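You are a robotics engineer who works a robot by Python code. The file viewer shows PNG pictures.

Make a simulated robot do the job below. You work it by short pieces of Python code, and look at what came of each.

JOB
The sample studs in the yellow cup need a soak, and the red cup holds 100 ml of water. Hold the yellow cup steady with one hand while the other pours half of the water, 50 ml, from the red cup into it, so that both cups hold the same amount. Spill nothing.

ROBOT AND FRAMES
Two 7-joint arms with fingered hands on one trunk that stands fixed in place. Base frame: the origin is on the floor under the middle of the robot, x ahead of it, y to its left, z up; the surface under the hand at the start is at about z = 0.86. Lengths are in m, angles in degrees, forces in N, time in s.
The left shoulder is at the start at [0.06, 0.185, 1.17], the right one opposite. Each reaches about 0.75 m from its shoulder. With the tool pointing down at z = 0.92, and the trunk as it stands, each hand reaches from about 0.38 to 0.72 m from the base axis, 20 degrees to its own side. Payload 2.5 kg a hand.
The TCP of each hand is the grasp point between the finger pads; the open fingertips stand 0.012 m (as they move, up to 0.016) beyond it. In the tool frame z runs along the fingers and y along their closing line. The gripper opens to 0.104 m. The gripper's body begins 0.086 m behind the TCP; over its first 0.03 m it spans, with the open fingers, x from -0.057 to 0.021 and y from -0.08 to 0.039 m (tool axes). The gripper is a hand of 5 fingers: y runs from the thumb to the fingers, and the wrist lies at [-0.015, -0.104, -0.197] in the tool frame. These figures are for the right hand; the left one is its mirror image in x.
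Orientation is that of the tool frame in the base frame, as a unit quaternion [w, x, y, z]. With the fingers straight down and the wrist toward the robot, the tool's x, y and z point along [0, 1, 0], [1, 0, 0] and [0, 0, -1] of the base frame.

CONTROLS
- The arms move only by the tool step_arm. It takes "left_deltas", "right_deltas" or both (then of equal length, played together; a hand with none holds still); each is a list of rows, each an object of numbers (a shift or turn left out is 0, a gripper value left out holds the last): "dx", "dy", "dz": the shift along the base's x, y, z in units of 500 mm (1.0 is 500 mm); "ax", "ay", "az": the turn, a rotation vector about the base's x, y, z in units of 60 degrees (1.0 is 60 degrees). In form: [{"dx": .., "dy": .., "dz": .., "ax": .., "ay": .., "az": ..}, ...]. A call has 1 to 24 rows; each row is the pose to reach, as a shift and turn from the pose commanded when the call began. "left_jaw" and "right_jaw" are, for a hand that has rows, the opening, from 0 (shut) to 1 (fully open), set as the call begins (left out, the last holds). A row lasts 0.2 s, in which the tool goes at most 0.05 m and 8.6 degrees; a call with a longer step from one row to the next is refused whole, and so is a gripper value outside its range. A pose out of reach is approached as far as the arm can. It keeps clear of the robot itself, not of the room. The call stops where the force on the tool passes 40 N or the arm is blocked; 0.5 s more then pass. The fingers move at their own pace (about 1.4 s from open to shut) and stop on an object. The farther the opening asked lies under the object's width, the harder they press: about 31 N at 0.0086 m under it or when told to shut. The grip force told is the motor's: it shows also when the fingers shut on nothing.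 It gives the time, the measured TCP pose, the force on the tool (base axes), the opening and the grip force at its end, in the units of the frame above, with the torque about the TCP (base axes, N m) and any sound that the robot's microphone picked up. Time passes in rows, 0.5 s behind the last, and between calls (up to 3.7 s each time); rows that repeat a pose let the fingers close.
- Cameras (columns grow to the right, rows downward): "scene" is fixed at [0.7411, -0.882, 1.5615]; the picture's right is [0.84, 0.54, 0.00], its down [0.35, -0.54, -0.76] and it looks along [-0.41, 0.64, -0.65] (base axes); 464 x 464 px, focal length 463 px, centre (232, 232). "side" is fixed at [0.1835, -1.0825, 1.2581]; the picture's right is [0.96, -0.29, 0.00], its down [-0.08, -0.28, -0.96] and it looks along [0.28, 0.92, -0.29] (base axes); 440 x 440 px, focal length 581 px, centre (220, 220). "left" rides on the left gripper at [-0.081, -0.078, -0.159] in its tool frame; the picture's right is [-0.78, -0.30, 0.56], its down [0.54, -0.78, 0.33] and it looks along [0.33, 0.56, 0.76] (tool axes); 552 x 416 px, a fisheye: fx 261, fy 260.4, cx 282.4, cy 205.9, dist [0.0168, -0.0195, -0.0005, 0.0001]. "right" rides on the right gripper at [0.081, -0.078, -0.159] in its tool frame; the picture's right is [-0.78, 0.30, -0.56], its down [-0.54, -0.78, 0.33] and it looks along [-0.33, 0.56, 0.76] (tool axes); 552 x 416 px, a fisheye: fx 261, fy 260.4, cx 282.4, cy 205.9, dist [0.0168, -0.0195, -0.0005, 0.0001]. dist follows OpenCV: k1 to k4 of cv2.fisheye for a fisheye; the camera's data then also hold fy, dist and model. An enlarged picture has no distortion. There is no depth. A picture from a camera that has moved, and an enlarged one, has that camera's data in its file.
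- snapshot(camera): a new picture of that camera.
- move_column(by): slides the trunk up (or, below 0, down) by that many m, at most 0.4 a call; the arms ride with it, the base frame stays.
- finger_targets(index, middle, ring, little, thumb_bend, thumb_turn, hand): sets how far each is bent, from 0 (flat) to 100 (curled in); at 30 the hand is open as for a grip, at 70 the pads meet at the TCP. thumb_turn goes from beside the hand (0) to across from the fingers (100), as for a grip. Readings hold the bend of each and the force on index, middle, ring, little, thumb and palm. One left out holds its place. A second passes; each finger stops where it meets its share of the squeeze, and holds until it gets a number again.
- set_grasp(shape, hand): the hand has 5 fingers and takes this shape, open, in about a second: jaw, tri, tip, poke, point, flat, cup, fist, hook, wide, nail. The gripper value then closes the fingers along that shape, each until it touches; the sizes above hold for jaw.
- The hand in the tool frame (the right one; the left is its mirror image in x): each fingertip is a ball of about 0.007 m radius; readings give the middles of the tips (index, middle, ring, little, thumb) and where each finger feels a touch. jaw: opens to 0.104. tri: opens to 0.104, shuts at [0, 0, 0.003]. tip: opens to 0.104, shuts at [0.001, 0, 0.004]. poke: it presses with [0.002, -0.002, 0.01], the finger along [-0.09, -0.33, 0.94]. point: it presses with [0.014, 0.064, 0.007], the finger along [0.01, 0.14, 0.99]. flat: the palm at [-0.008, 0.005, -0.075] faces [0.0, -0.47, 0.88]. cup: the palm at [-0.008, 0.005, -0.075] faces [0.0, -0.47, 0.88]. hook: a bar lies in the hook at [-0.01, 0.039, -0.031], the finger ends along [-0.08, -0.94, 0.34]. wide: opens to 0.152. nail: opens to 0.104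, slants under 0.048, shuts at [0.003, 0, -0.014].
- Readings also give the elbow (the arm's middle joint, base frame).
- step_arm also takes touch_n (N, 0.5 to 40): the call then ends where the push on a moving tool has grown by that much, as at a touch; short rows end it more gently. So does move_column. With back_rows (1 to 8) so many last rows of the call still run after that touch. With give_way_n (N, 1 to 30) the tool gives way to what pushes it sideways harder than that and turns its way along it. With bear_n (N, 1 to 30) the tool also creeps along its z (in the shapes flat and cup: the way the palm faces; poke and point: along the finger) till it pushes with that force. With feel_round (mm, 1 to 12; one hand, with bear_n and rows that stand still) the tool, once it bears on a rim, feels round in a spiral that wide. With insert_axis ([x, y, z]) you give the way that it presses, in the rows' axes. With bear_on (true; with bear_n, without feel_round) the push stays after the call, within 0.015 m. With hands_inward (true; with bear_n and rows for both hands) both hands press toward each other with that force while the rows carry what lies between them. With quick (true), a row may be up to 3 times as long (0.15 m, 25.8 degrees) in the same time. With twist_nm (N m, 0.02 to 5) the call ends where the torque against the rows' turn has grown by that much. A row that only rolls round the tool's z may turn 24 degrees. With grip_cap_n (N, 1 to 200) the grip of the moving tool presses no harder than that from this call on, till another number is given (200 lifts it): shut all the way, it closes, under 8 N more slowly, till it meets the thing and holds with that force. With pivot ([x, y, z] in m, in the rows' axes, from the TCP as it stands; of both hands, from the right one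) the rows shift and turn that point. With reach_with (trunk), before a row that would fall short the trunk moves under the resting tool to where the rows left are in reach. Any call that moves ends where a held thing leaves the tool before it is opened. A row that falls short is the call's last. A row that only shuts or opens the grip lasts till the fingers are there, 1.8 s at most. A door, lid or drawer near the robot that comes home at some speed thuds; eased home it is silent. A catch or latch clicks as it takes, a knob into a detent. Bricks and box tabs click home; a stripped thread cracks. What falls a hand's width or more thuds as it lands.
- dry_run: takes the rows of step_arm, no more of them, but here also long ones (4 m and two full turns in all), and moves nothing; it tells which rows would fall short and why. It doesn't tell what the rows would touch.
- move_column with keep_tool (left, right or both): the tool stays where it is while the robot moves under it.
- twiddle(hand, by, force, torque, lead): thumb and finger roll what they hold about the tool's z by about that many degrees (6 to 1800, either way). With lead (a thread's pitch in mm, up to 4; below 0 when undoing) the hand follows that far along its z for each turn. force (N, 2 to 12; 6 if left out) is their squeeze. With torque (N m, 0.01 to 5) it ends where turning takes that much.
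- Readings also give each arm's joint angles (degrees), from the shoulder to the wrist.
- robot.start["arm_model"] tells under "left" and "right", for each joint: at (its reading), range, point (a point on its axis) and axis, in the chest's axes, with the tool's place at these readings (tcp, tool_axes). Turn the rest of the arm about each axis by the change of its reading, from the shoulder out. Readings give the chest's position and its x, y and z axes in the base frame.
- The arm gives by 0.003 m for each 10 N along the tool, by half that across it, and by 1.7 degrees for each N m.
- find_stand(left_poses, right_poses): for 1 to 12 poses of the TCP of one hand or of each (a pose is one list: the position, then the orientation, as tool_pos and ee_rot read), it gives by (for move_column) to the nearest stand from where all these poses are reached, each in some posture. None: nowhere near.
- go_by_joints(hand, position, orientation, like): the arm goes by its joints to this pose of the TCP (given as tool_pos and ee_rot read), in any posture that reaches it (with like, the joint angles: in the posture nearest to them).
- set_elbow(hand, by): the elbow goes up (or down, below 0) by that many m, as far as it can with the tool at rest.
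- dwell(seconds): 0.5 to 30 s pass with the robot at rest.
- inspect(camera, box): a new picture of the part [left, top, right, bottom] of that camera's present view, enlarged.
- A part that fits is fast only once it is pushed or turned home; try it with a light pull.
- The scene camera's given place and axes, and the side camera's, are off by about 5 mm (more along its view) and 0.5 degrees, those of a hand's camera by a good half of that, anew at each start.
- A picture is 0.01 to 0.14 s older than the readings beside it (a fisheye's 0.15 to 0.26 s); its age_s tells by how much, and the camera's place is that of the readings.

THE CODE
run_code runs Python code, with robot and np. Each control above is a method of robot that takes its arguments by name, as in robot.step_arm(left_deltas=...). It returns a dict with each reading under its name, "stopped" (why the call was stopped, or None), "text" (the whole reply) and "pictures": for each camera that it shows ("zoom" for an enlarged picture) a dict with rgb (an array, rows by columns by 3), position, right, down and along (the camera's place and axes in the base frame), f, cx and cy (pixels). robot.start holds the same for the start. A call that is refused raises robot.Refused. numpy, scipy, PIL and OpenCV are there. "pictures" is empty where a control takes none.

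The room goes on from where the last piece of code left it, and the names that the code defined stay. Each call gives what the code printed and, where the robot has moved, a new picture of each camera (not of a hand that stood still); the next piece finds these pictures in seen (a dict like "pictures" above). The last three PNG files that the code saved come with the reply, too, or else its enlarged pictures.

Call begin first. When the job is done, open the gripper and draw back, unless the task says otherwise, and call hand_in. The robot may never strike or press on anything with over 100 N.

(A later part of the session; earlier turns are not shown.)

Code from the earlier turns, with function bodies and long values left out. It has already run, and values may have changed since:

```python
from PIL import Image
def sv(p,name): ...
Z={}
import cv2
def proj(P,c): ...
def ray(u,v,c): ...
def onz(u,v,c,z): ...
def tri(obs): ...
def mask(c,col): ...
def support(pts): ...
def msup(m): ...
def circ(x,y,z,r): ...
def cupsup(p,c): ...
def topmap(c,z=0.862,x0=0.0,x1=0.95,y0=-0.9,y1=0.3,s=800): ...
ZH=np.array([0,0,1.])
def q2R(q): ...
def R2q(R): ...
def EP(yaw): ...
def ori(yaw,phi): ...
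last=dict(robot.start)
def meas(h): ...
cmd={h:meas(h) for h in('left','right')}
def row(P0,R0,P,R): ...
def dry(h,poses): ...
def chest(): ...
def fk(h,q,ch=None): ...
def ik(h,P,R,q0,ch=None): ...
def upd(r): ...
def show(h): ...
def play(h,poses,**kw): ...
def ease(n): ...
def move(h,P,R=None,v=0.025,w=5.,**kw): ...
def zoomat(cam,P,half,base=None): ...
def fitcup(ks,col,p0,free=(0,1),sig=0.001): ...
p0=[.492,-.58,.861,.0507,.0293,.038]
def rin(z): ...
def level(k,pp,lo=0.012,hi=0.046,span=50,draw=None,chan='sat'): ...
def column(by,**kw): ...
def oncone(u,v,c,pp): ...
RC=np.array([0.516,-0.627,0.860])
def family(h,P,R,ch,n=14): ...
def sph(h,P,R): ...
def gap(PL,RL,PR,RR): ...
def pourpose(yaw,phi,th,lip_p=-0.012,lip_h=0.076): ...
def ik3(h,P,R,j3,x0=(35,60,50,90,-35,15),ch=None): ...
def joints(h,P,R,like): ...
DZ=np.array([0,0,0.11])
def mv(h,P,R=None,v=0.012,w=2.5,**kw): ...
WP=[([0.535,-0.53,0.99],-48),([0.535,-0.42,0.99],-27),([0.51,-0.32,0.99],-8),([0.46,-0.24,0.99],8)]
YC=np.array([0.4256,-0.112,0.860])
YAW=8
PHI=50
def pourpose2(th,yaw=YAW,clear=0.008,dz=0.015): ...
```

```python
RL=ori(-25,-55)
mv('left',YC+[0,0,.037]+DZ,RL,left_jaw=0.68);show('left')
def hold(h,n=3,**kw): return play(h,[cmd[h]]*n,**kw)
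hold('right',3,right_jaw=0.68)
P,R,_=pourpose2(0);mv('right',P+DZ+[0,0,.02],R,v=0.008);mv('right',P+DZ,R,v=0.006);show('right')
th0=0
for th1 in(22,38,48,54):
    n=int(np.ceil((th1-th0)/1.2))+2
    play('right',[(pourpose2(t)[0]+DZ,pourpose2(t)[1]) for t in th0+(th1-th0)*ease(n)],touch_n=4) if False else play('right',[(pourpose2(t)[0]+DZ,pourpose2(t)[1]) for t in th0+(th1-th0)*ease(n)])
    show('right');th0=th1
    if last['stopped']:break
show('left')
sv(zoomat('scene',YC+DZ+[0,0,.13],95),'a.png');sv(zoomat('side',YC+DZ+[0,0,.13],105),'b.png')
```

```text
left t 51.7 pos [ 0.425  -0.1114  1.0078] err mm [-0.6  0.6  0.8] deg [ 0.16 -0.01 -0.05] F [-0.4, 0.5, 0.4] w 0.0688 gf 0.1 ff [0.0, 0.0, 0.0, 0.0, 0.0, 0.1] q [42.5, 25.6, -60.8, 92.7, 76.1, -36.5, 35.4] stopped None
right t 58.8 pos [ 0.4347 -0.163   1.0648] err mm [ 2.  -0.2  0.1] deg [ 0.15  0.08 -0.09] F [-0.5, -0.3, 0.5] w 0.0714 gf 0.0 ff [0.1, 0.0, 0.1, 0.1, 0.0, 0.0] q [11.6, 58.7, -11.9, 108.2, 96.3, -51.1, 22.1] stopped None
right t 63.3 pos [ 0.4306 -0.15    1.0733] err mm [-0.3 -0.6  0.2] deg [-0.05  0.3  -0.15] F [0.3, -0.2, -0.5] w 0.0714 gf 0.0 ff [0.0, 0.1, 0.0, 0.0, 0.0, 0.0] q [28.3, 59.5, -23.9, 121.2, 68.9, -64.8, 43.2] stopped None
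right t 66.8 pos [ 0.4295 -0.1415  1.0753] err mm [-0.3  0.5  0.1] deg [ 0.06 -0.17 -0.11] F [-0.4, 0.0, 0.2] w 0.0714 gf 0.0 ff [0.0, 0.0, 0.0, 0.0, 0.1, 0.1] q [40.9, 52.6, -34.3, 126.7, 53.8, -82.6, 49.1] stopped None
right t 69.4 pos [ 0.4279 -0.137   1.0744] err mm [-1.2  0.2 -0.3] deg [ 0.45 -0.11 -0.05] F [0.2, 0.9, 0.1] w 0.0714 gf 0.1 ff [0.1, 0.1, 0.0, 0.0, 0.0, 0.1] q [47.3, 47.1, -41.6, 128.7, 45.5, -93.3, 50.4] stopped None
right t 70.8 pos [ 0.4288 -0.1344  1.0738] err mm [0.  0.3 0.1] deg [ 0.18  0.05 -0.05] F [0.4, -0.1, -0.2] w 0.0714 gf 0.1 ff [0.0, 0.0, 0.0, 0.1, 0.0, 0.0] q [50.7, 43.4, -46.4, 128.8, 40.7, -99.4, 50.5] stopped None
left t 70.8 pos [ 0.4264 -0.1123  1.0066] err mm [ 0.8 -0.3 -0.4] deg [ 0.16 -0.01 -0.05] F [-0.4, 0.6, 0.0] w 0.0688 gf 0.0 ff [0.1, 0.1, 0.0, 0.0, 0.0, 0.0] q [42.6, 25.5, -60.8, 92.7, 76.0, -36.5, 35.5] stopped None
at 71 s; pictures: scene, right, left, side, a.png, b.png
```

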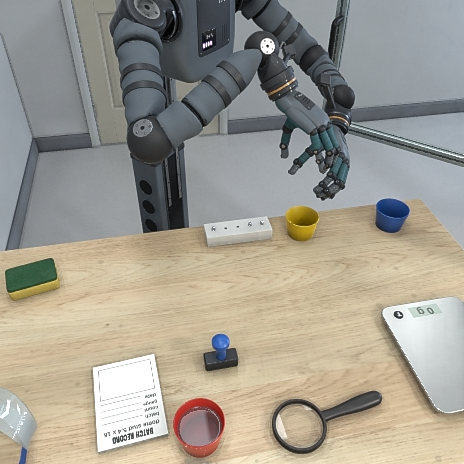

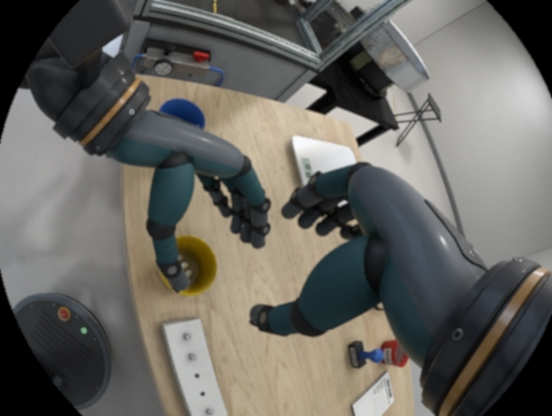

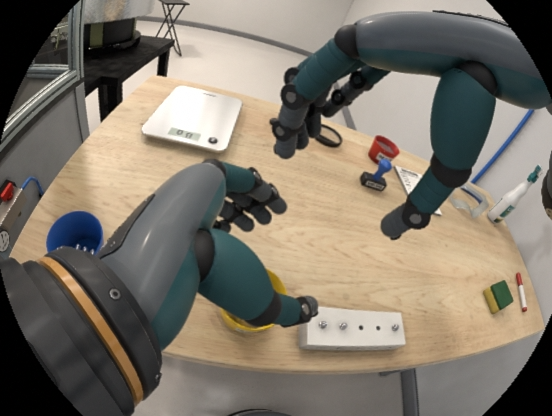

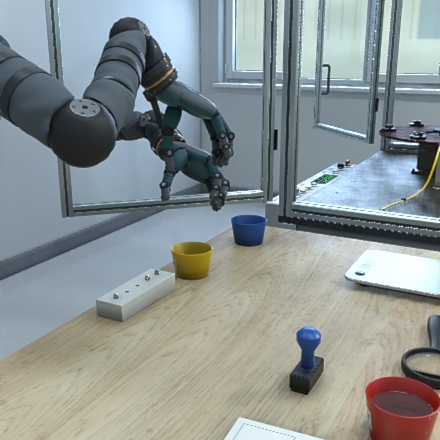

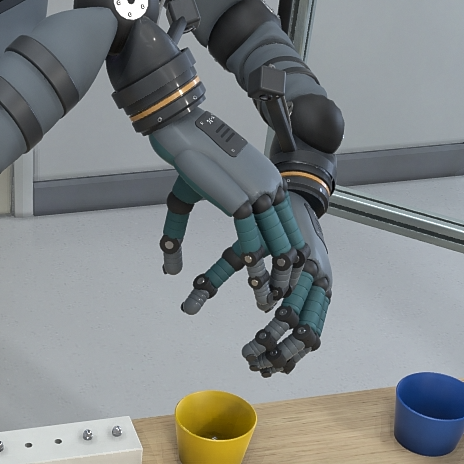

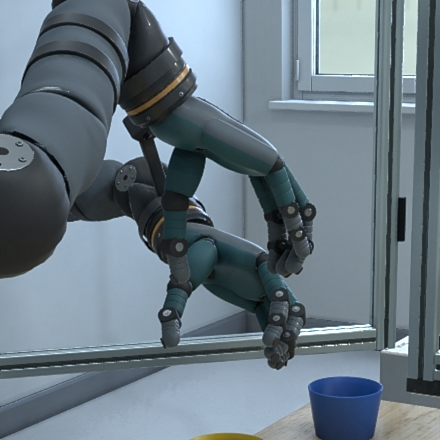

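```python
print(last['left_fingertips'],last['right_fingertips'],last['right_bend'])
for th1 in(30,0):
    play('right',[(pourpose2(t)[0]+DZ,pourpose2(t)[1]) for t in th0+(th1-th0)*ease(22)]);show('right');th0=th1
for P,y in WP[::-1]:
    mv('right',np.array(P)+DZ,ori(y,50));show('right')
mv('right',RC+[0,0,.14]+DZ,ori(-68,50),right_jaw=1.0);show('right')
e,p=EP(-25)
mv('left',YC+0.07*p-0.02*e+[0,0,.12]+DZ,RL,left_jaw=1.0);show('left')
```

```text
[[-0.0058, 0.0419, 0.0039], [0.0113, 0.042, 0.0045], [0.0268, 0.043, 0.0006], [0.0417, 0.0444, -0.0122], [-0.0001, -0.0429, 0.0034]] [[0.0065, 0.0425, 0.0039], [-0.0107, 0.0432, 0.0043], [-0.0272, 0.0433, -0.0001], [-0.0433, 0.045, -0.0136], [0.0001, -0.0425, 0.0031]] [43.0, 43.0, 42.0, 43.0, 43.0, 99.0]
right t 75.5 pos [ 0.4306 -0.1461  1.0752] err mm [ 0.3 -0.3  0.6] deg [0.15 0.29 0.2 ] F [0.7, 0.7, -0.7] w 0.0714 gf 0.0 ff [0.1, 0.1, 0.0, 0.0, 0.0, 0.1] q [35.3, 57.0, -29.8, 124.1, 61.5, -72.6, 46.8] stopped None
right t 80.0 pos [ 0.4332 -0.1622  1.0645] err mm [ 0.5  0.6 -0.2] deg [ 0.08  0.   -0.13] F [0.7, -0.2, 0.0] w 0.0714 gf 0.0 ff [0.1, 0.0, 0.1, 0.1, 0.0, 0.1] q [11.8, 60.4, -13.3, 108.8, 97.2, -49.4, 22.1] stopped None
right t 82.7 pos [ 0.46   -0.2398  1.0999] err mm [ 0.   0.2 -0.1] deg [ 0.08  0.   -0.13] F [0.2, 0.1, 0.1] w 0.0714 gf 0.1 ff [0.0, 0.0, 0.0, 0.0, 0.0, 0.0] q [20.5, 61.9, -8.9, 92.2, 108.2, -63.4, 10.2] stopped None
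right t 85.6 pos [ 0.5106 -0.3207  1.0999] err mm [ 0.6 -0.7 -0.1] deg [0.17 0.28 0.08] F [-0.3, -0.7, -1.2] w 0.0714 gf 0.0 ff [0.0, 0.0, 0.0, 0.0, 0.0, 0.0] q [24.8, 62.1, -8.4, 79.6, 103.7, -59.8, 13.0] stopped None
right t 89.0 pos [ 0.5357 -0.4197  1.0994] err mm [ 0.7  0.3 -0.6] deg [0.08 0.17 0.29] F [0.2, 0.3, -0.2] w 0.0714 gf 0.0 ff [0.0, 0.1, 0.0, 0.0, 0.0, 0.0] q [24.9, 65.8, -7.7, 70.0, 100.1, -51.6, 18.6] stopped None
right t 92.3 pos [ 0.5357 -0.53    1.0985] err mm [ 0.7  0.  -1.5] deg [0.17 0.12 0.01] F [0.1, 0.1, 0.6] w 0.0714 gf 0.0 ff [0.0, 0.0, 0.0, 0.0, 0.0, 0.0] q [23.6, 69.2, -6.7, 61.7, 92.6, -42.4, 30.3] stopped None
right t 95.2 pos [ 0.518  -0.628   1.1089] err mm [ 2.  -1.  -1.1] deg [0.13 0.08 0.34] F [0.3, 0.2, -0.1] w 0.1012 gf 0.0 ff [0.0, 0.0, 0.0, 0.0, 0.0, 0.0] q [27.0, 72.3, -9.7, 54.1, 79.5, -36.9, 48.1] stopped None
left t 98.3 pos [ 0.4367 -0.0387  1.0894] err mm [-0.4  1.4 -0.6] deg [ 0.16 -0.01 -0.05] F [-0.4, 0.4, 0.9] w 0.1019 gf 0.0 ff [0.0, 0.1, 0.0, 0.0, 0.0, 0.0] q [49.2, 38.6, -53.6, 102.0, 89.1, -45.7, 35.7] stopped None
at 98 s; pictures: scene, right, left, side
```

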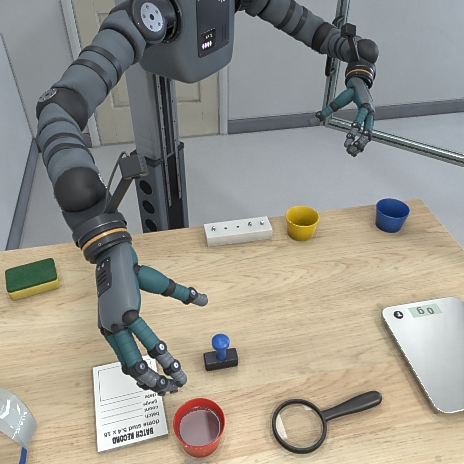

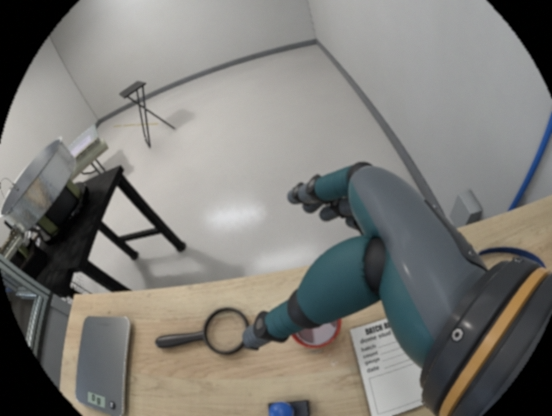

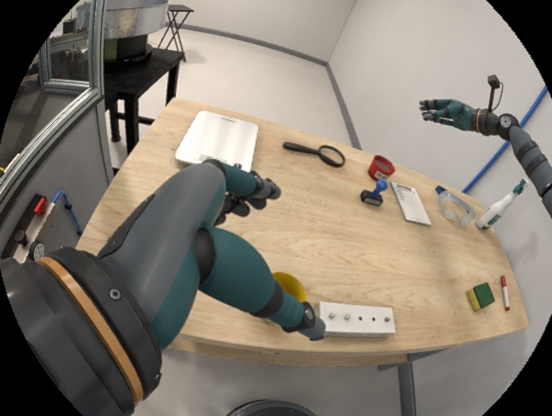

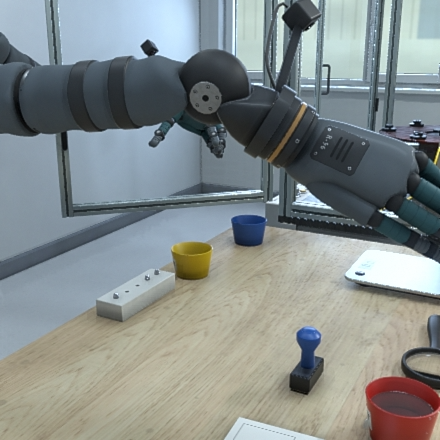

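```python
column(-0.11);show('left');show('right');print(last['chest position'])
robot.dwell(seconds=0.6)
Z['l5']=zoomat('left',YC+[0,0,.03],65);sv(Z['l5'],'a.png')
Z['r5']=zoomat('right',RC+[0,0,.03],65);sv(Z['r5'],'b.png')
py=[.4256,-.112,.860,.0507,.0293,.038]
for k in['ly','l5']: print(k,fitcup([k],'y',py),fitcup([k],'y',py,(0,1,2)))
print(fitcup(['ly','l5'],'y',py,(0,1,2,3,4,5)))
print(fitcup(['rr','r2'],'r',p0,(0,1,2,3,4,5)))
```

```text
left t 100.2 pos [ 0.4358 -0.0395  0.9799] err mm [0. 0. 0.] deg [0. 0. 0.] F [0.0, -0.2, -0.3] w 0.1019 gf 0.0 ff [0.1, 0.0, 0.0, 0.1, 0.1, 0.0] q [49.8, 38.9, -54.2, 102.3, 89.3, -45.4, 36.0] stopped None
right t 100.2 pos [ 0.5161 -0.6266  1.0005] err mm [0. 0. 0.] deg [0. 0. 0.] F [-0.4, -0.2, 0.0] w 0.1012 gf 0.0 ff [0.0, 0.0, 0.1, 0.1, 0.1, 0.1] q [28.3, 73.7, -13.3, 54.1, 81.6, -35.9, 48.6] stopped None
[0.0035, -0.0024, 1.1682]
ly (array([ 0.4284, -0.1106,  0.86  ,  0.0507,  0.0293,  0.038 ]), 1.61) (array([ 0.43  , -0.1104,  0.8544,  0.0507,  0.0293,  0.038 ]), 1.57)
l5 (array([ 0.4276, -0.1103,  0.86  ,  0.0507,  0.0293,  0.038 ]), 2.44) (array([ 0.4278, -0.1116,  0.8584,  0.0507,  0.0293,  0.038 ]), 2.37)
(array([ 0.428 , -0.1106,  0.8581,  0.0524,  0.0276,  0.0377]), 2.14)
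(array([ 0.4867, -0.5772,  0.8728,  0.0454,  0.0293,  0.0369]), 4.66)
at 101 s; pictures: scene, right, left, side, a.png, b.png
```

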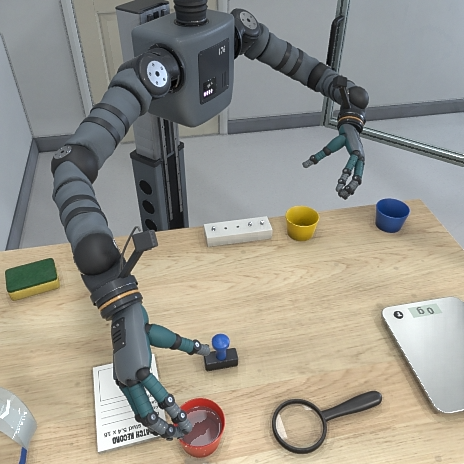

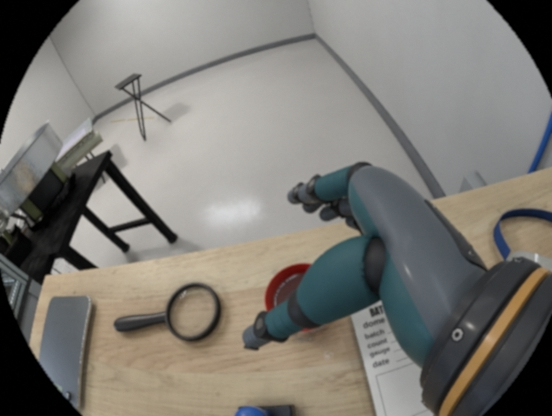

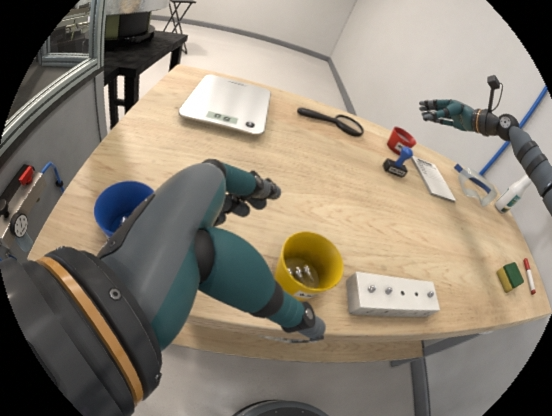

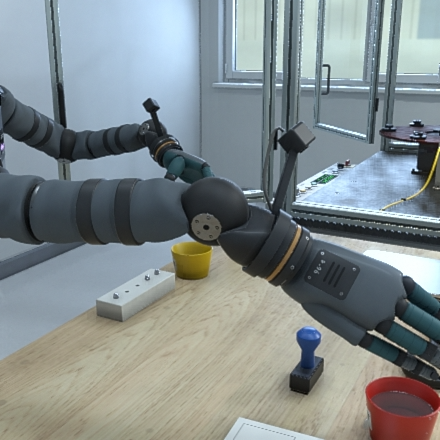

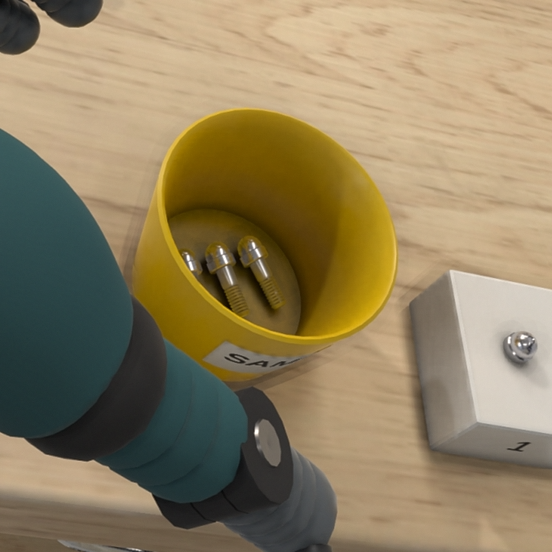

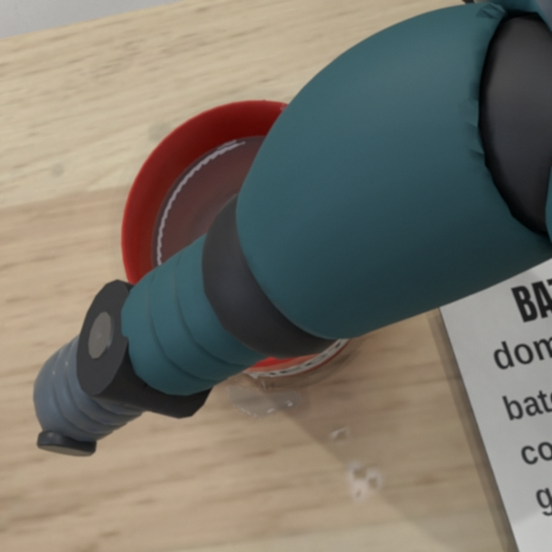

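```python
YC=np.array([0.428,-0.111,0.8595]);RL=ori(-25,-53);e,p=EP(-25)
GL=YC-0.002*p+[0,0,.038]
mv('left',GL+[0,0,.06],RL,v=0.008);show('left')
mv('left',GL+[0,0,.02],RL,v=0.005,touch_n=3);show('left')
if not last['stopped']:
    mv('left',GL,RL,v=0.004,touch_n=3);show('left')
robot.dwell(seconds=0.5)
Z['l6']=zoomat('left',YC+[0,0,.03],100);sv(Z['l6'],'a.png')
sv(zoomat('scene',YC+[0,0,.03],45),'b.png');sv(zoomat('side',YC+[0,0,.03],50),'c.png')
print(fitcup(['l6'],'y',py),fitcup(['l6'],'y',py,(0,1,2)))
```

```text
left t 104.1 pos [ 0.4292 -0.1123  0.9578] err mm [2.  0.5 0.3] deg [-0.2  -0.    0.01] F [-0.4, 0.5, -0.4] w 0.1019 gf 0.1 ff [0.0, 0.0, 0.1, 0.0, 0.1, 0.0] q [50.7, 27.1, -60.5, 99.4, 72.9, -42.8, 47.6] stopped None
left t 106.9 pos [ 0.4275 -0.1138  0.9166] err mm [ 0.3 -1.  -0.9] deg [-0.27  0.02 -0.16] F [0.1, 0.6, 0.6] w 0.1019 gf 0.2 ff [0.0, 0.1, 0.0, 0.1, 0.0, 0.0] q [46.5, 26.3, -61.9, 95.5, 73.5, -38.6, 41.4] stopped None
left t 108.8 pos [ 0.4281 -0.114   0.8974] err mm [ 0.9 -1.2 -0.1] deg [-0.2  -0.    0.01] F [0.2, -0.2, -1.6] w 0.1019 gf 0.1 ff [0.0, 0.0, 0.1, 0.0, 0.0, 0.0] q [44.6, 25.7, -62.5, 92.9, 74.7, -36.6, 37.5] stopped None
(array([ 0.428 , -0.1143,  0.86  ,  0.0507,  0.0293,  0.038 ]), 19.52) (array([ 0.4319, -0.1241,  0.8481,  0.0507,  0.0293,  0.038 ]), 17.76)
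at 109 s; pictures: scene, left, side, a.png, b.png, c.png
```

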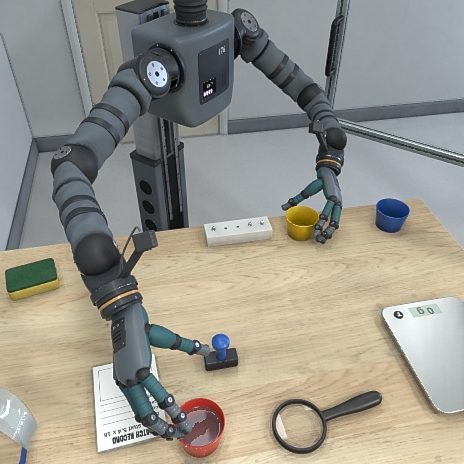

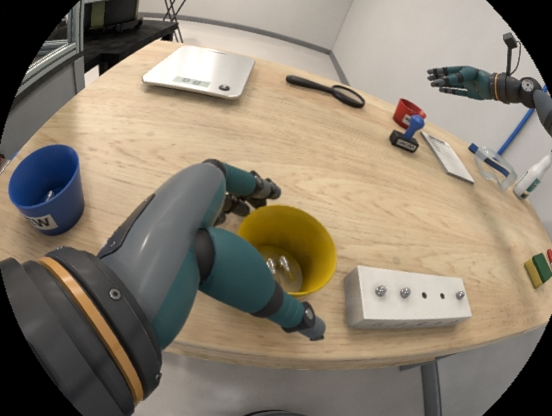

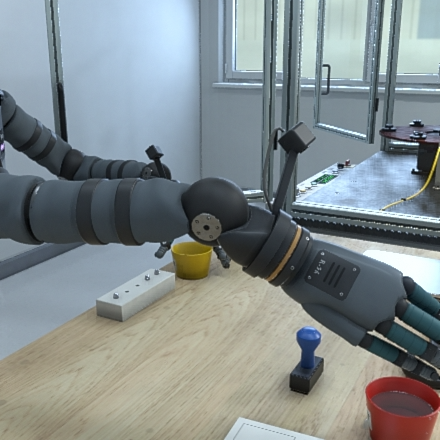

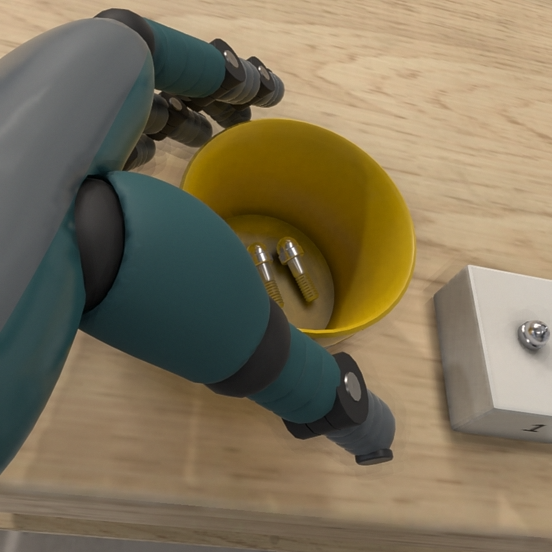

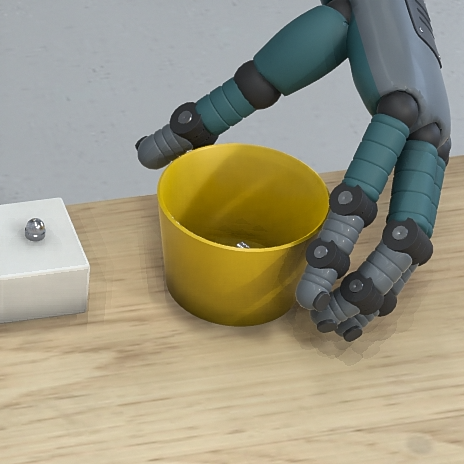

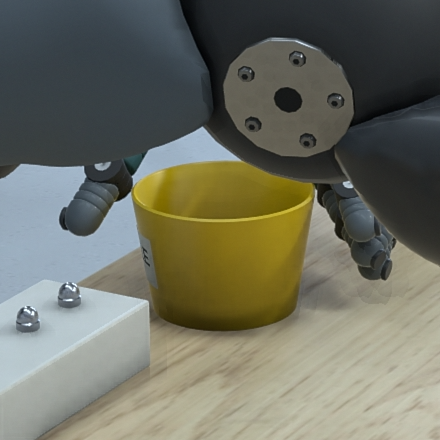

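```python
hold('left',4,left_jaw=0.79,grip_cap_n=6);show('left')
sv(zoomat('side',YC+[0,0,.03],50),'a.png')
hold('left',10,left_jaw=0.55,grip_cap_n=6);show('left')
print(last['text'])
sv(zoomat('scene',YC+[0,0,.03],45),'b.png');sv(zoomat('side',YC+[0,0,.03],50),'c.png')
```

```text
left t 111.1 pos [ 0.4281 -0.114   0.8974] err mm [ 0.9 -1.2 -0.1] deg [-0.2  -0.    0.01] F [0.1, -0.2, 0.0] w 0.0803 gf 0.0 ff [0.0, 0.0, 0.0, 0.0, 0.1, 0.0] q [44.6, 25.7, -62.5, 92.9, 74.7, -36.6, 37.5] stopped None
left t 113.9 pos [ 0.4281 -0.1141  0.8973] err mm [ 0.9 -1.3 -0.2] deg [-0.2  -0.    0.01] F [0.2, 0.2, -0.1] w 0.065 gf 5.7 ff [2.9, 2.1, 0.6, 0.1, 5.6, 0.0] q [44.6, 25.7, -62.5, 92.9, 74.7, -36.6, 37.5] stopped None
time: 113.9
left_tool_pos: [0.4281, -0.1141, 0.8973]
left_ee_rot: [0.241, 0.754, 0.48, -0.377]
left_ft_force: [0.2, 0.2, -0.1]
left_mean force: [0.13, -0.06, -0.27]
left_ft_torque: [-0.01, -0.02, -0.03]
left_grip_width: 0.065
left_grip_force: 5.7
left_shape: jaw
left_bend: [44.0, 46.0, 49.0, 50.0, 45.0, 99.0]
left_finger forces: [2.9, 2.1, 0.6, 0.1, 5.6, 0.0]
left_fingertips: [[-0.0064, 0.04, 0.0033], [0.011, 0.0388, 0.004], [0.0286, 0.0351, 0.0004], [0.0419, 0.0356, -0.0132], [-0.0003, -0.0405, 0.003]]
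left_touch: [[-0.0059, 0.0359, -0.0002], [0.0091, 0.0326, 0.0039], [0.0254, 0.0302, 0.0017], -, [-0.0004, -0.0351, 0.0008]]
left_joint angles: [44.6, 25.7, -62.5, 92.9, 74.7, -36.6, 37.5]
left_elbow: [0.2419, 0.2869, 0.9968]
right_tool_pos: [0.5174, -0.6268, 1.0]
right_ee_rot: [-0.083, 0.889, 0.175, 0.414]
right_ft_force: [-0.1, 0.5, -0.4]
right_mean force: [0.19, 0.01, 0.03]
right_ft_torque: [0.05, 0.02, -0.01]
right_grip_width: 0.1012
right_grip_force: 0.1
right_shape: jaw
right_bend: [31.0, 30.0, 30.0, 32.0, 32.0, 97.0]
right_finger forces: [0.0, 0.1, 0.0, 0.0, 0.0, 0.0]
right_fingertips: [[0.0056, 0.0574, 0.003], [-0.0112, 0.0586, 0.0042], [-0.0286, 0.0578, 0.0], [-0.0419, 0.055, -0.0176], [0.0001, -0.0596, 0.0017]]
right_joint angles: [28.2, 73.7, -13.3, 54.2, 81.5, -35.8, 48.7]
right_elbow: [0.1154, -0.4446, 1.1044]
left joints allow a turn about the tool's z of: [0.0, -130.0]
trunk travel left (down, up): [-0.725, 0.125]
chest position: [0.0034, -0.003, 1.169]
chest axes: [[1.0, 0.0, -0.0034], [0.0, 1.0, 0.0024], [0.0034, -0.0024, 1.0]]
at 114 s; pictures: scene, left, side, a.png, b.png, c.png
```

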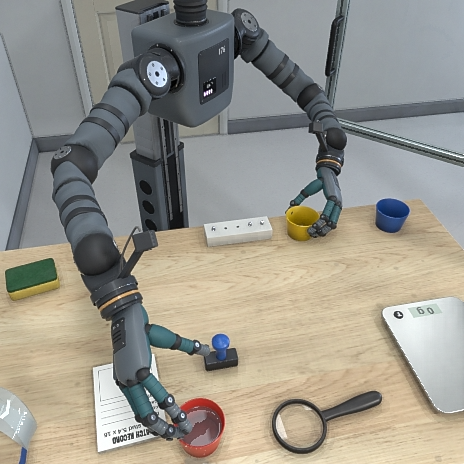

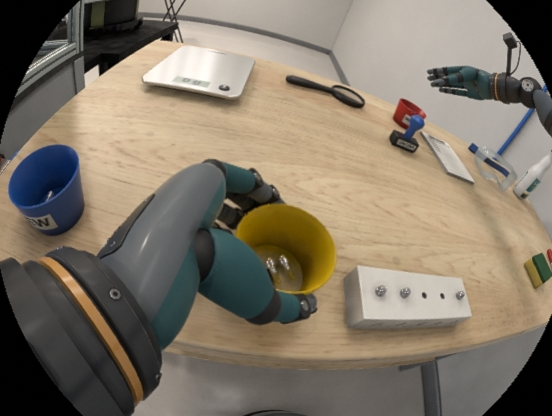

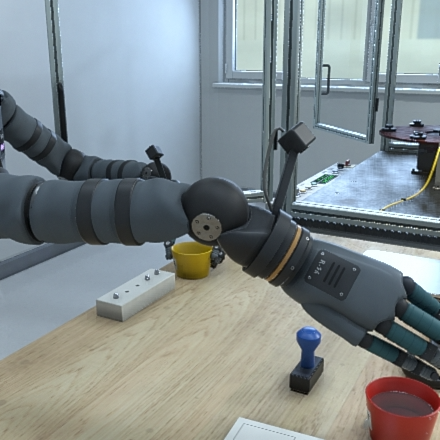

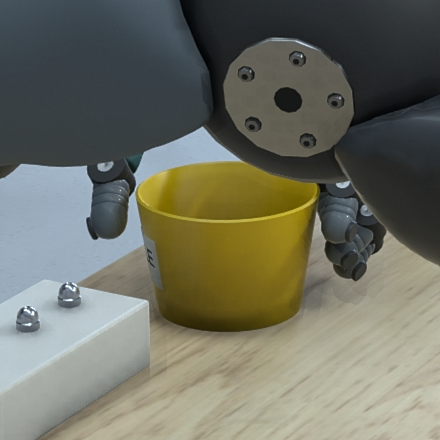

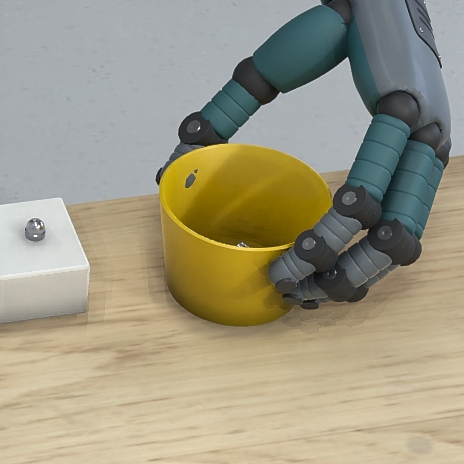

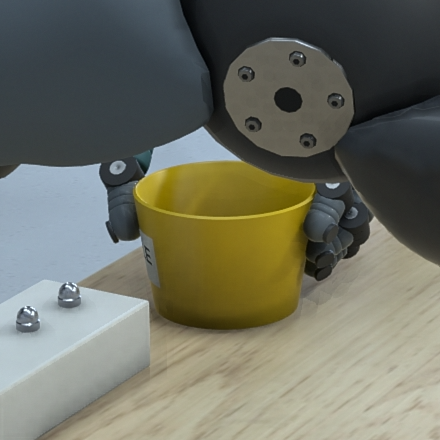

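```python
RC=np.array([0.5165,-0.6272,0.8595]);RR=ori(-68,50);e,p=EP(-68)
GR=RC+0.002*p+[0,0,.0365]
mv('right',GR+[0,0,.055],RR,v=0.006,right_jaw=1.0);show('right')
robot.dwell(seconds=0.5)
Z['r6']=zoomat('right',RC+[0,0,.03],80)
def overlay(k,pp,name,R=None):
    im=np.asarray(Z[k]['rgb']).astype('uint8').copy();x,y,z0,h,rb,rt=pp
    for C in (circ(x,y,z0,rb),circ(x,y,z0+h,rt)):
        for u,v in proj(C,Z[k])[::3]: cv2.circle(im,(int(u),int(v)),1,(0,255,255),-1)
    Image.fromarray(im).save(name)
overlay('r6',[*RC,.0507,.0293,.038],'a.png')
```

```text
right t 116.7 pos [ 0.5181 -0.6279  0.9504] err mm [-0.3 -1.4 -0.6] deg [-0.14 -0.18 -0.07] F [0.0, 0.5, -0.5] w 0.1012 gf 0.0 ff [0.0, 0.0, 0.1, 0.0, 0.0, 0.1] q [25.4, 68.4, -12.3, 49.7, 83.1, -30.2, 42.8] stopped None
at 117 s; pictures: scene, right, side, a.png
```

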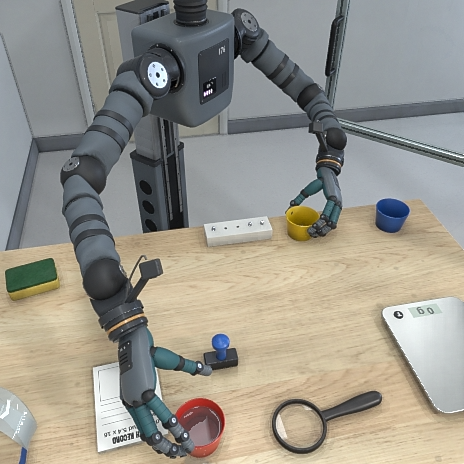

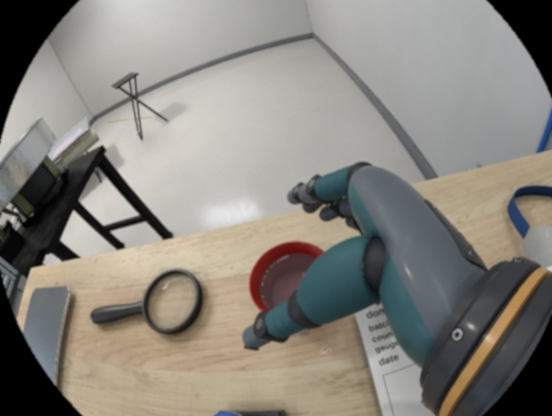

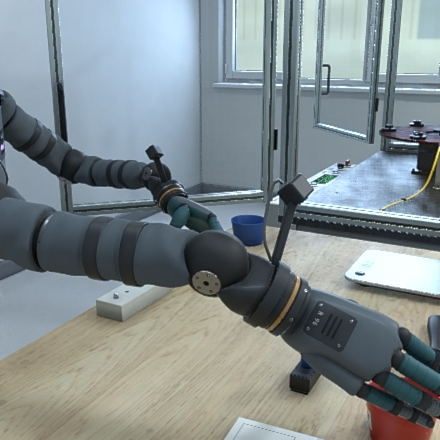

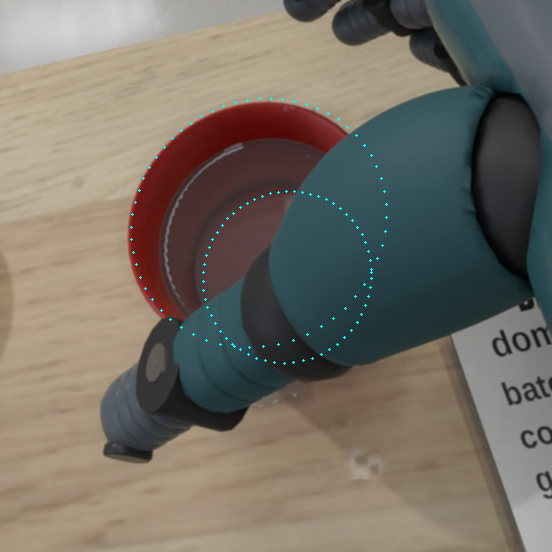

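```python
mv('right',GR+[0,0,.022],RR,v=0.004,touch_n=2.5);show('right')
if not last['stopped']:
    mv('right',GR,RR,v=0.003,touch_n=2.5);show('right')
robot.dwell(seconds=0.5)
Z['r7']=zoomat('right',RC+[0,0,.03],90)
overlay('r7',[*RC,.0507,.0293,.038],'a.png')
sv(zoomat('scene',RC+[0,0,.03],55),'b.png');sv(zoomat('side',RC+[0,0,.03],60),'c.png')
```

```text
right t 120.2 pos [ 0.5193 -0.6278  0.9171] err mm [ 0.9 -1.3 -0.9] deg [-0.12 -0.02 -0.18] F [-0.3, 0.0, 0.0] w 0.1012 gf 0.0 ff [0.0, 0.0, 0.0, 0.1, 0.1, 0.0] q [26.6, 63.4, -11.0, 43.8, 85.7, -28.2, 34.2] stopped None
right t 123.7 pos [ 0.5188 -0.6273  0.8943] err mm [ 0.4 -0.8 -1.7] deg [-0.23 -0.04 -0.23] F [0.1, -0.1, 0.8] w 0.1012 gf 0.1 ff [0.0, 0.0, 0.0, 0.0, 0.0, 0.0] q [27.0, 60.4, -9.5, 40.2, 87.8, -27.1, 28.0] stopped None
at 124 s; pictures: scene, right, side, a.png, b.png, c.png
```

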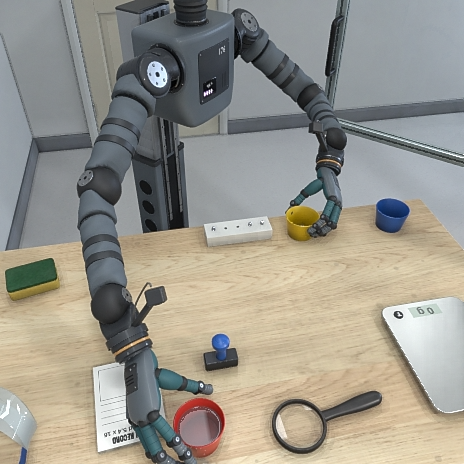

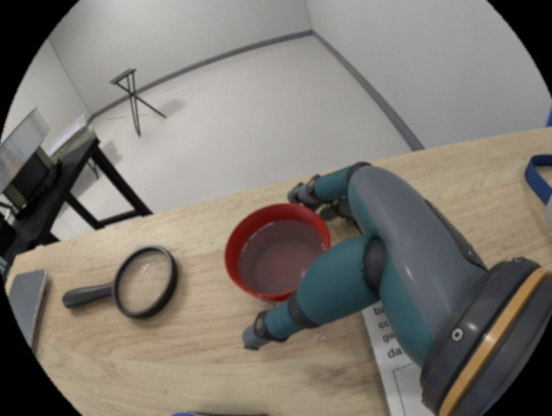

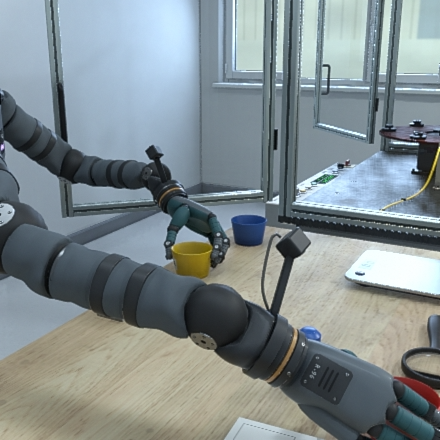

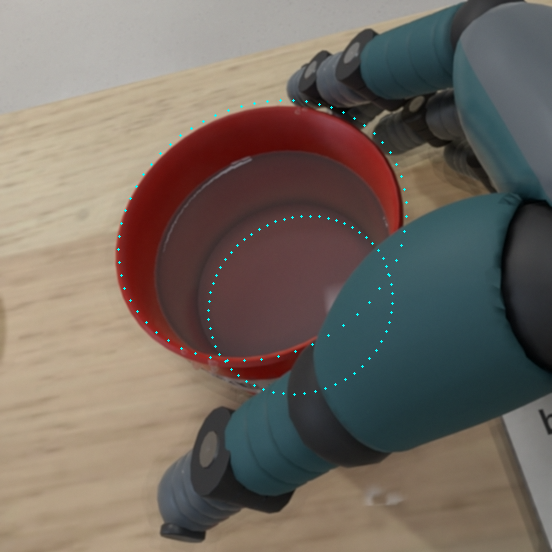

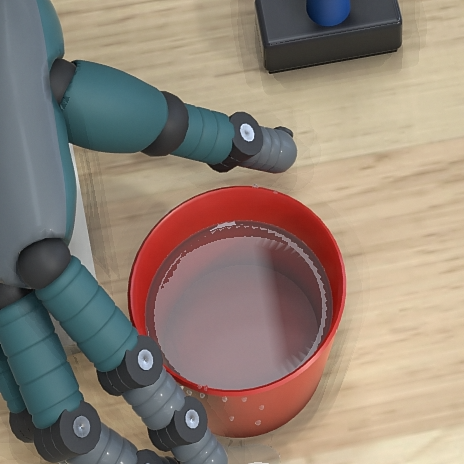

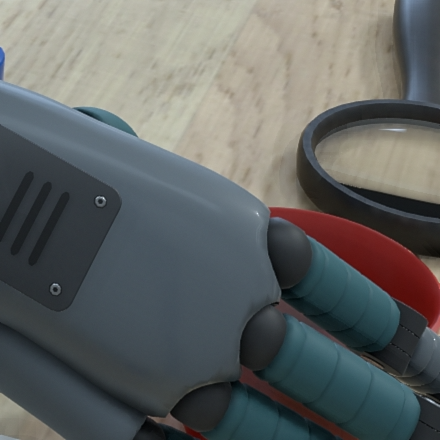

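```python
play('right',[(cmd['right'][0]+[0,0,0.001],RR)]*3,right_jaw=0.86,grip_cap_n=4);show('right')
hold('right',12,right_jaw=0.55,grip_cap_n=4);show('right');print(last['right_fingertips'],last.get('right_touch'))
hold('right',8,right_jaw=0.5,grip_cap_n=11);show('right');print(last['right_fingertips'],last.get('right_touch'),last.get('right_mean force'))
Z['r8']=zoomat('right',RC+[0,0,.03],90)
overlay('r8',[*RC,.0507,.0293,.038],'a.png')
sv(zoomat('scene',RC+[0,0,.03],55),'b.png')
```

```text
right t 124.9 pos [ 0.5196 -0.6268  0.8966] err mm [ 1.2 -0.3 -0.4] deg [-0.17 -0.03 -0.08] F [-0.9, 0.6, -0.4] w 0.0959 gf 4.2 ff [0.1, 0.0, 0.0, 0.0, 0.0, 0.0] q [27.2, 60.5, -9.7, 40.2, 87.6, -27.2, 28.3] stopped None
right t 128.4 pos [ 0.5195 -0.627   0.8966] err mm [ 1.1 -0.5 -0.4] deg [-0.17 -0.03 -0.08] F [1.4, 0.2, 0.2] w 0.0719 gf 3.8 ff [0.1, 1.9, 0.0, 0.0, 2.0, 0.0] q [27.2, 60.5, -9.6, 40.2, 87.6, -27.2, 28.2] stopped None
[[0.0057, 0.0476, 0.0045], [-0.0108, 0.0414, 0.0037], [-0.0268, 0.0396, 0.0017], [-0.0418, 0.0381, -0.0114], [-0.0006, -0.0383, 0.0026]] [None, [-0.0101, 0.0348, 0.0047], None, None, [0.0008, -0.0319, 0.0021]]
right t 130.2 pos [ 0.5196 -0.627   0.8964] err mm [ 1.2 -0.5 -0.6] deg [-0.17 -0.03 -0.08] F [0.0, 0.6, -0.1] w 0.0659 gf 10.9 ff [3.0, 5.6, 0.1, 0.1, 8.6, 0.0] q [27.2, 60.5, -9.7, 40.2, 87.6, -27.2, 28.3] stopped None
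[[0.0044, 0.0439, 0.0041], [-0.0108, 0.0414, 0.0037], [-0.0276, 0.0379, 0.0017], [-0.0417, 0.0362, -0.0112], [-0.0002, -0.0373, 0.0037]] [[0.0065, 0.0391, 0.0043], [-0.011, 0.0359, 0.004], None, None, [0.0007, -0.0318, 0.0023]] [0.1, -0.09, 0.06]
at 130 s; pictures: scene, right, side, a.png, b.png
```

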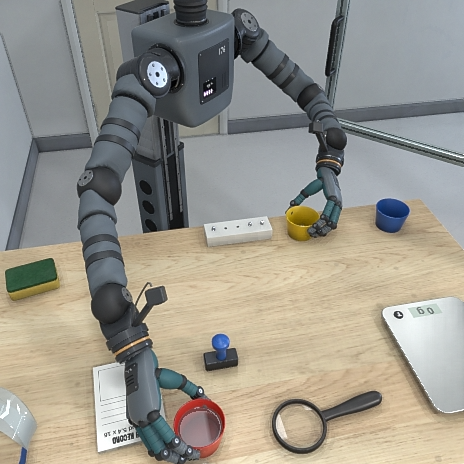

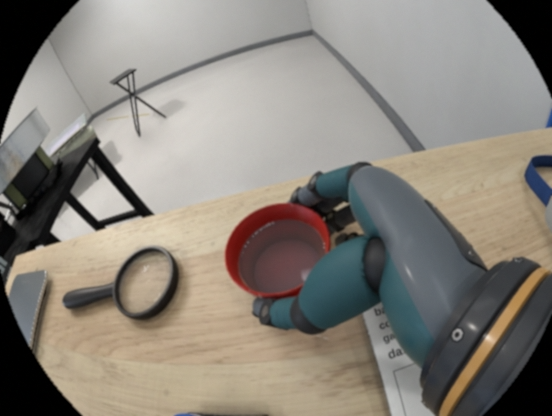

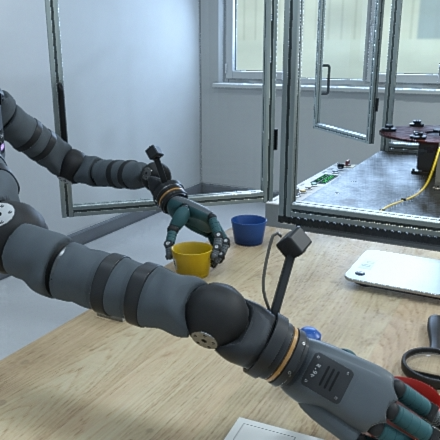

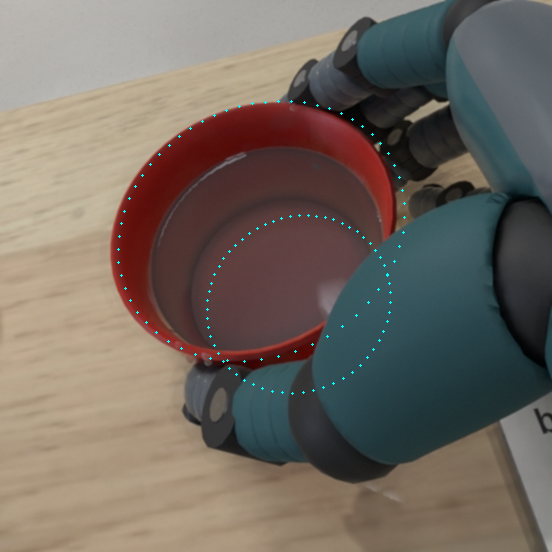

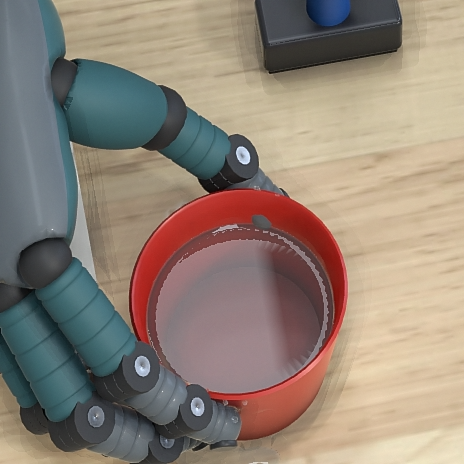

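```python
hold('right',8,right_jaw=0.4,grip_cap_n=15);show('right');print(last['right_fingertips'],last.get('right_touch'))
r=upd(robot.dwell(seconds=6));print(last.get('right_mean force'),last['right_ft_force'],last['right_finger forces'])
Z['r9']=zoomat('right',RC+[0,0,.03],90);sv(Z['r9'],'a.png');T9=meas('right')
mv('right',cmd['right'][0]+[0,0,.012],RR,v=0.002);show('right');print(last['right_fingertips'],last.get('right_touch'))
r=upd(robot.dwell(seconds=6));print(last.get('right_mean force'),last['right_ft_force'],last['right_finger forces'])
Z['r10']=zoomat('right',RC+[0,0,.042],90);sv(Z['r10'],'b.png');T10=meas('right')
```

```text
right t 132.2 pos [ 0.5197 -0.627   0.8963] err mm [ 1.3 -0.5 -0.7] deg [-0.17 -0.03 -0.08] F [-1.2, 0.6, 0.1] w 0.0641 gf 15.1 ff [5.5, 8.0, 0.0, 0.0, 13.3, 0.1] q [27.2, 60.5, -9.7, 40.2, 87.6, -27.2, 28.3] stopped None
[[0.0063, 0.0437, 0.0038], [-0.0108, 0.0414, 0.0037], [-0.0275, 0.0379, 0.0009], [-0.0417, 0.0362, -0.0112], [-0.0002, -0.0373, 0.0037]] [[0.0059, 0.0387, 0.0043], [-0.0104, 0.0362, 0.005], None, None, [-0.0015, -0.0325, 0.0019]]
[-0.02, 0.01, -0.03] [0.6, -0.2, 0.5] [5.8, 7.4, 0.0, 0.0, 13.0, 0.1]
right t 140.6 pos [ 0.5188 -0.6266  0.9089] err mm [ 0.4 -0.1 -0.1] deg [-0.1  -0.12 -0.19] F [-0.1, 0.6, -0.8] w 0.0643 gf 14.9 ff [6.2, 7.4, 0.1, 0.0, 13.4, 0.0] q [26.1, 62.4, -10.1, 43.1, 86.1, -27.7, 32.5] stopped None
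[[0.006, 0.043, 0.0058], [-0.0108, 0.0414, 0.0037], [-0.0275, 0.0379, 0.0009], [-0.0415, 0.0349, -0.0102], [-0.0003, -0.0367, 0.0031]] [[0.0054, 0.039, 0.0037], [-0.0096, 0.0356, 0.0049], None, None, [-0.0005, -0.0323, 0.0019]]
[0.1, 0.05, -1.16] [0.0, 0.3, -1.2] [6.1, 8.1, 0.1, 0.0, 13.9, 0.0]
at 147 s; pictures: scene, right, side, a.png, b.png
```

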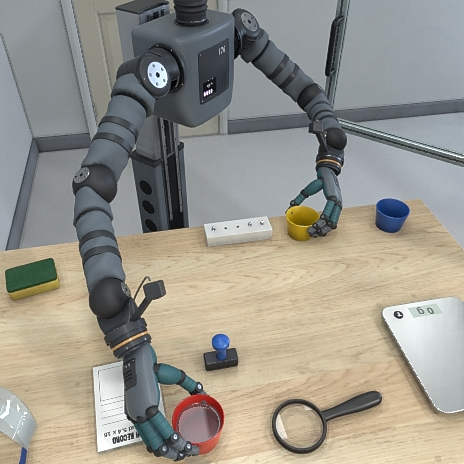

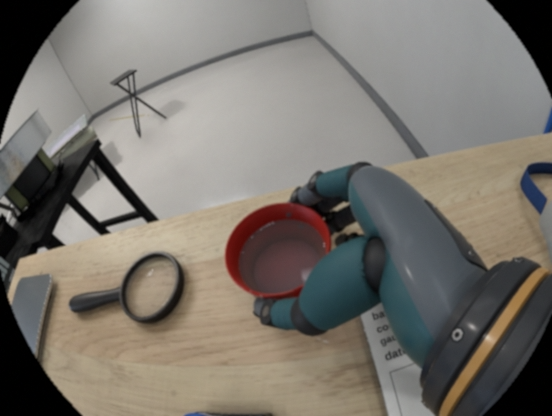

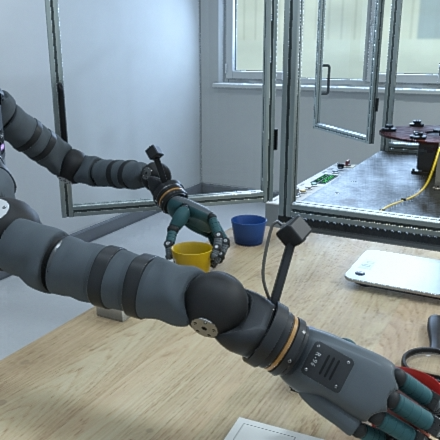

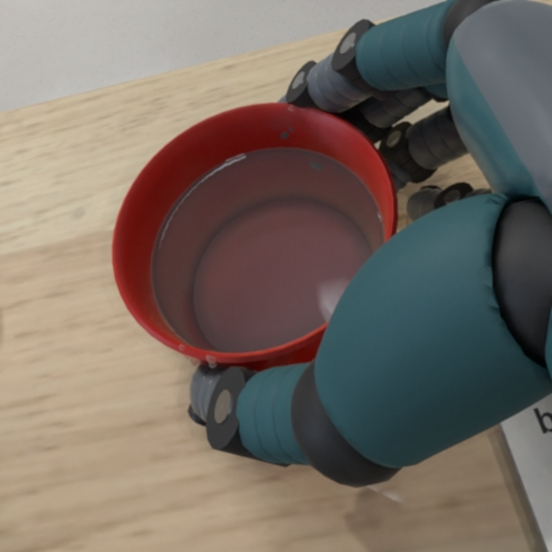

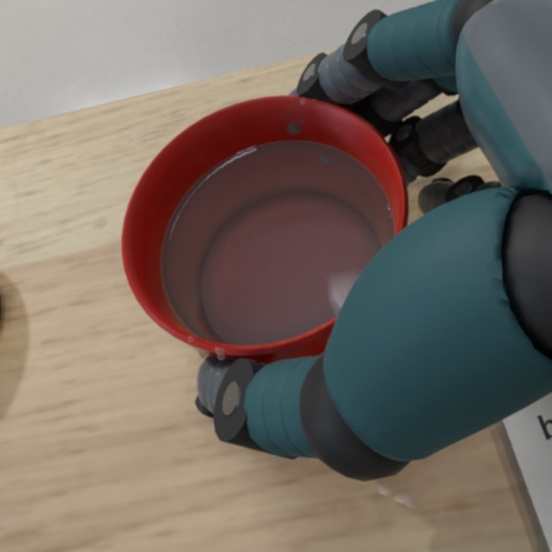

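```python
BOX=[205,180,355,330]
def inhand(name):
    Z[name]=robot.inspect(camera='right',box=BOX)['pictures']['zoom'];Z[name]['T']=meas('right');return Z[name]
inhand('h0')
mv('right',[0.5185,-0.6265,0.99],RR,v=0.006);show('right')
for P,y in WP[:2]:
    mv('right',np.array(P),ori(y,50),v=0.008,w=1.8);show('right')
    if last['stopped']:break
robot.dwell(seconds=1)
inhand('h1')
Image.fromarray(np.hstack([Z['h0']['rgb'],Z['h1']['rgb']]).astype('uint8')).save('a.png')
```

```text
right t 151.0 pos [ 0.5177 -0.6264  0.9892] err mm [-0.8  0.1 -0.8] deg [-0.21 -0.14 -0.24] F [-0.4, 0.1, -0.9] w 0.0636 gf 14.8 ff [5.8, 8.2, 0.0, 0.1, 13.8, 0.0] q [26.4, 72.1, -11.2, 54.3, 79.3, -34.7, 49.4] stopped None
right t 155.9 pos [ 0.5353 -0.529   0.99  ] err mm [0.3 1.  0. ] deg [ 0.16  0.11 -0.56] F [0.2, 0.3, -0.7] w 0.0638 gf 15.2 ff [5.7, 8.0, 0.0, 0.0, 13.6, 0.0] q [23.1, 69.5, -6.4, 62.4, 91.8, -42.1, 31.8] stopped None
right t 160.4 pos [ 0.5346 -0.422   0.9894] err mm [-0.4 -2.  -0.6] deg [-0.05 -0.04 -0.38] F [0.3, -0.1, -0.5] w 0.0627 gf 15.3 ff [6.1, 7.6, 0.1, 0.0, 13.6, 0.0] q [24.4, 65.5, -6.9, 70.3, 99.4, -51.3, 19.0] stopped None
at 162 s; pictures: scene, right, side, a.png
```

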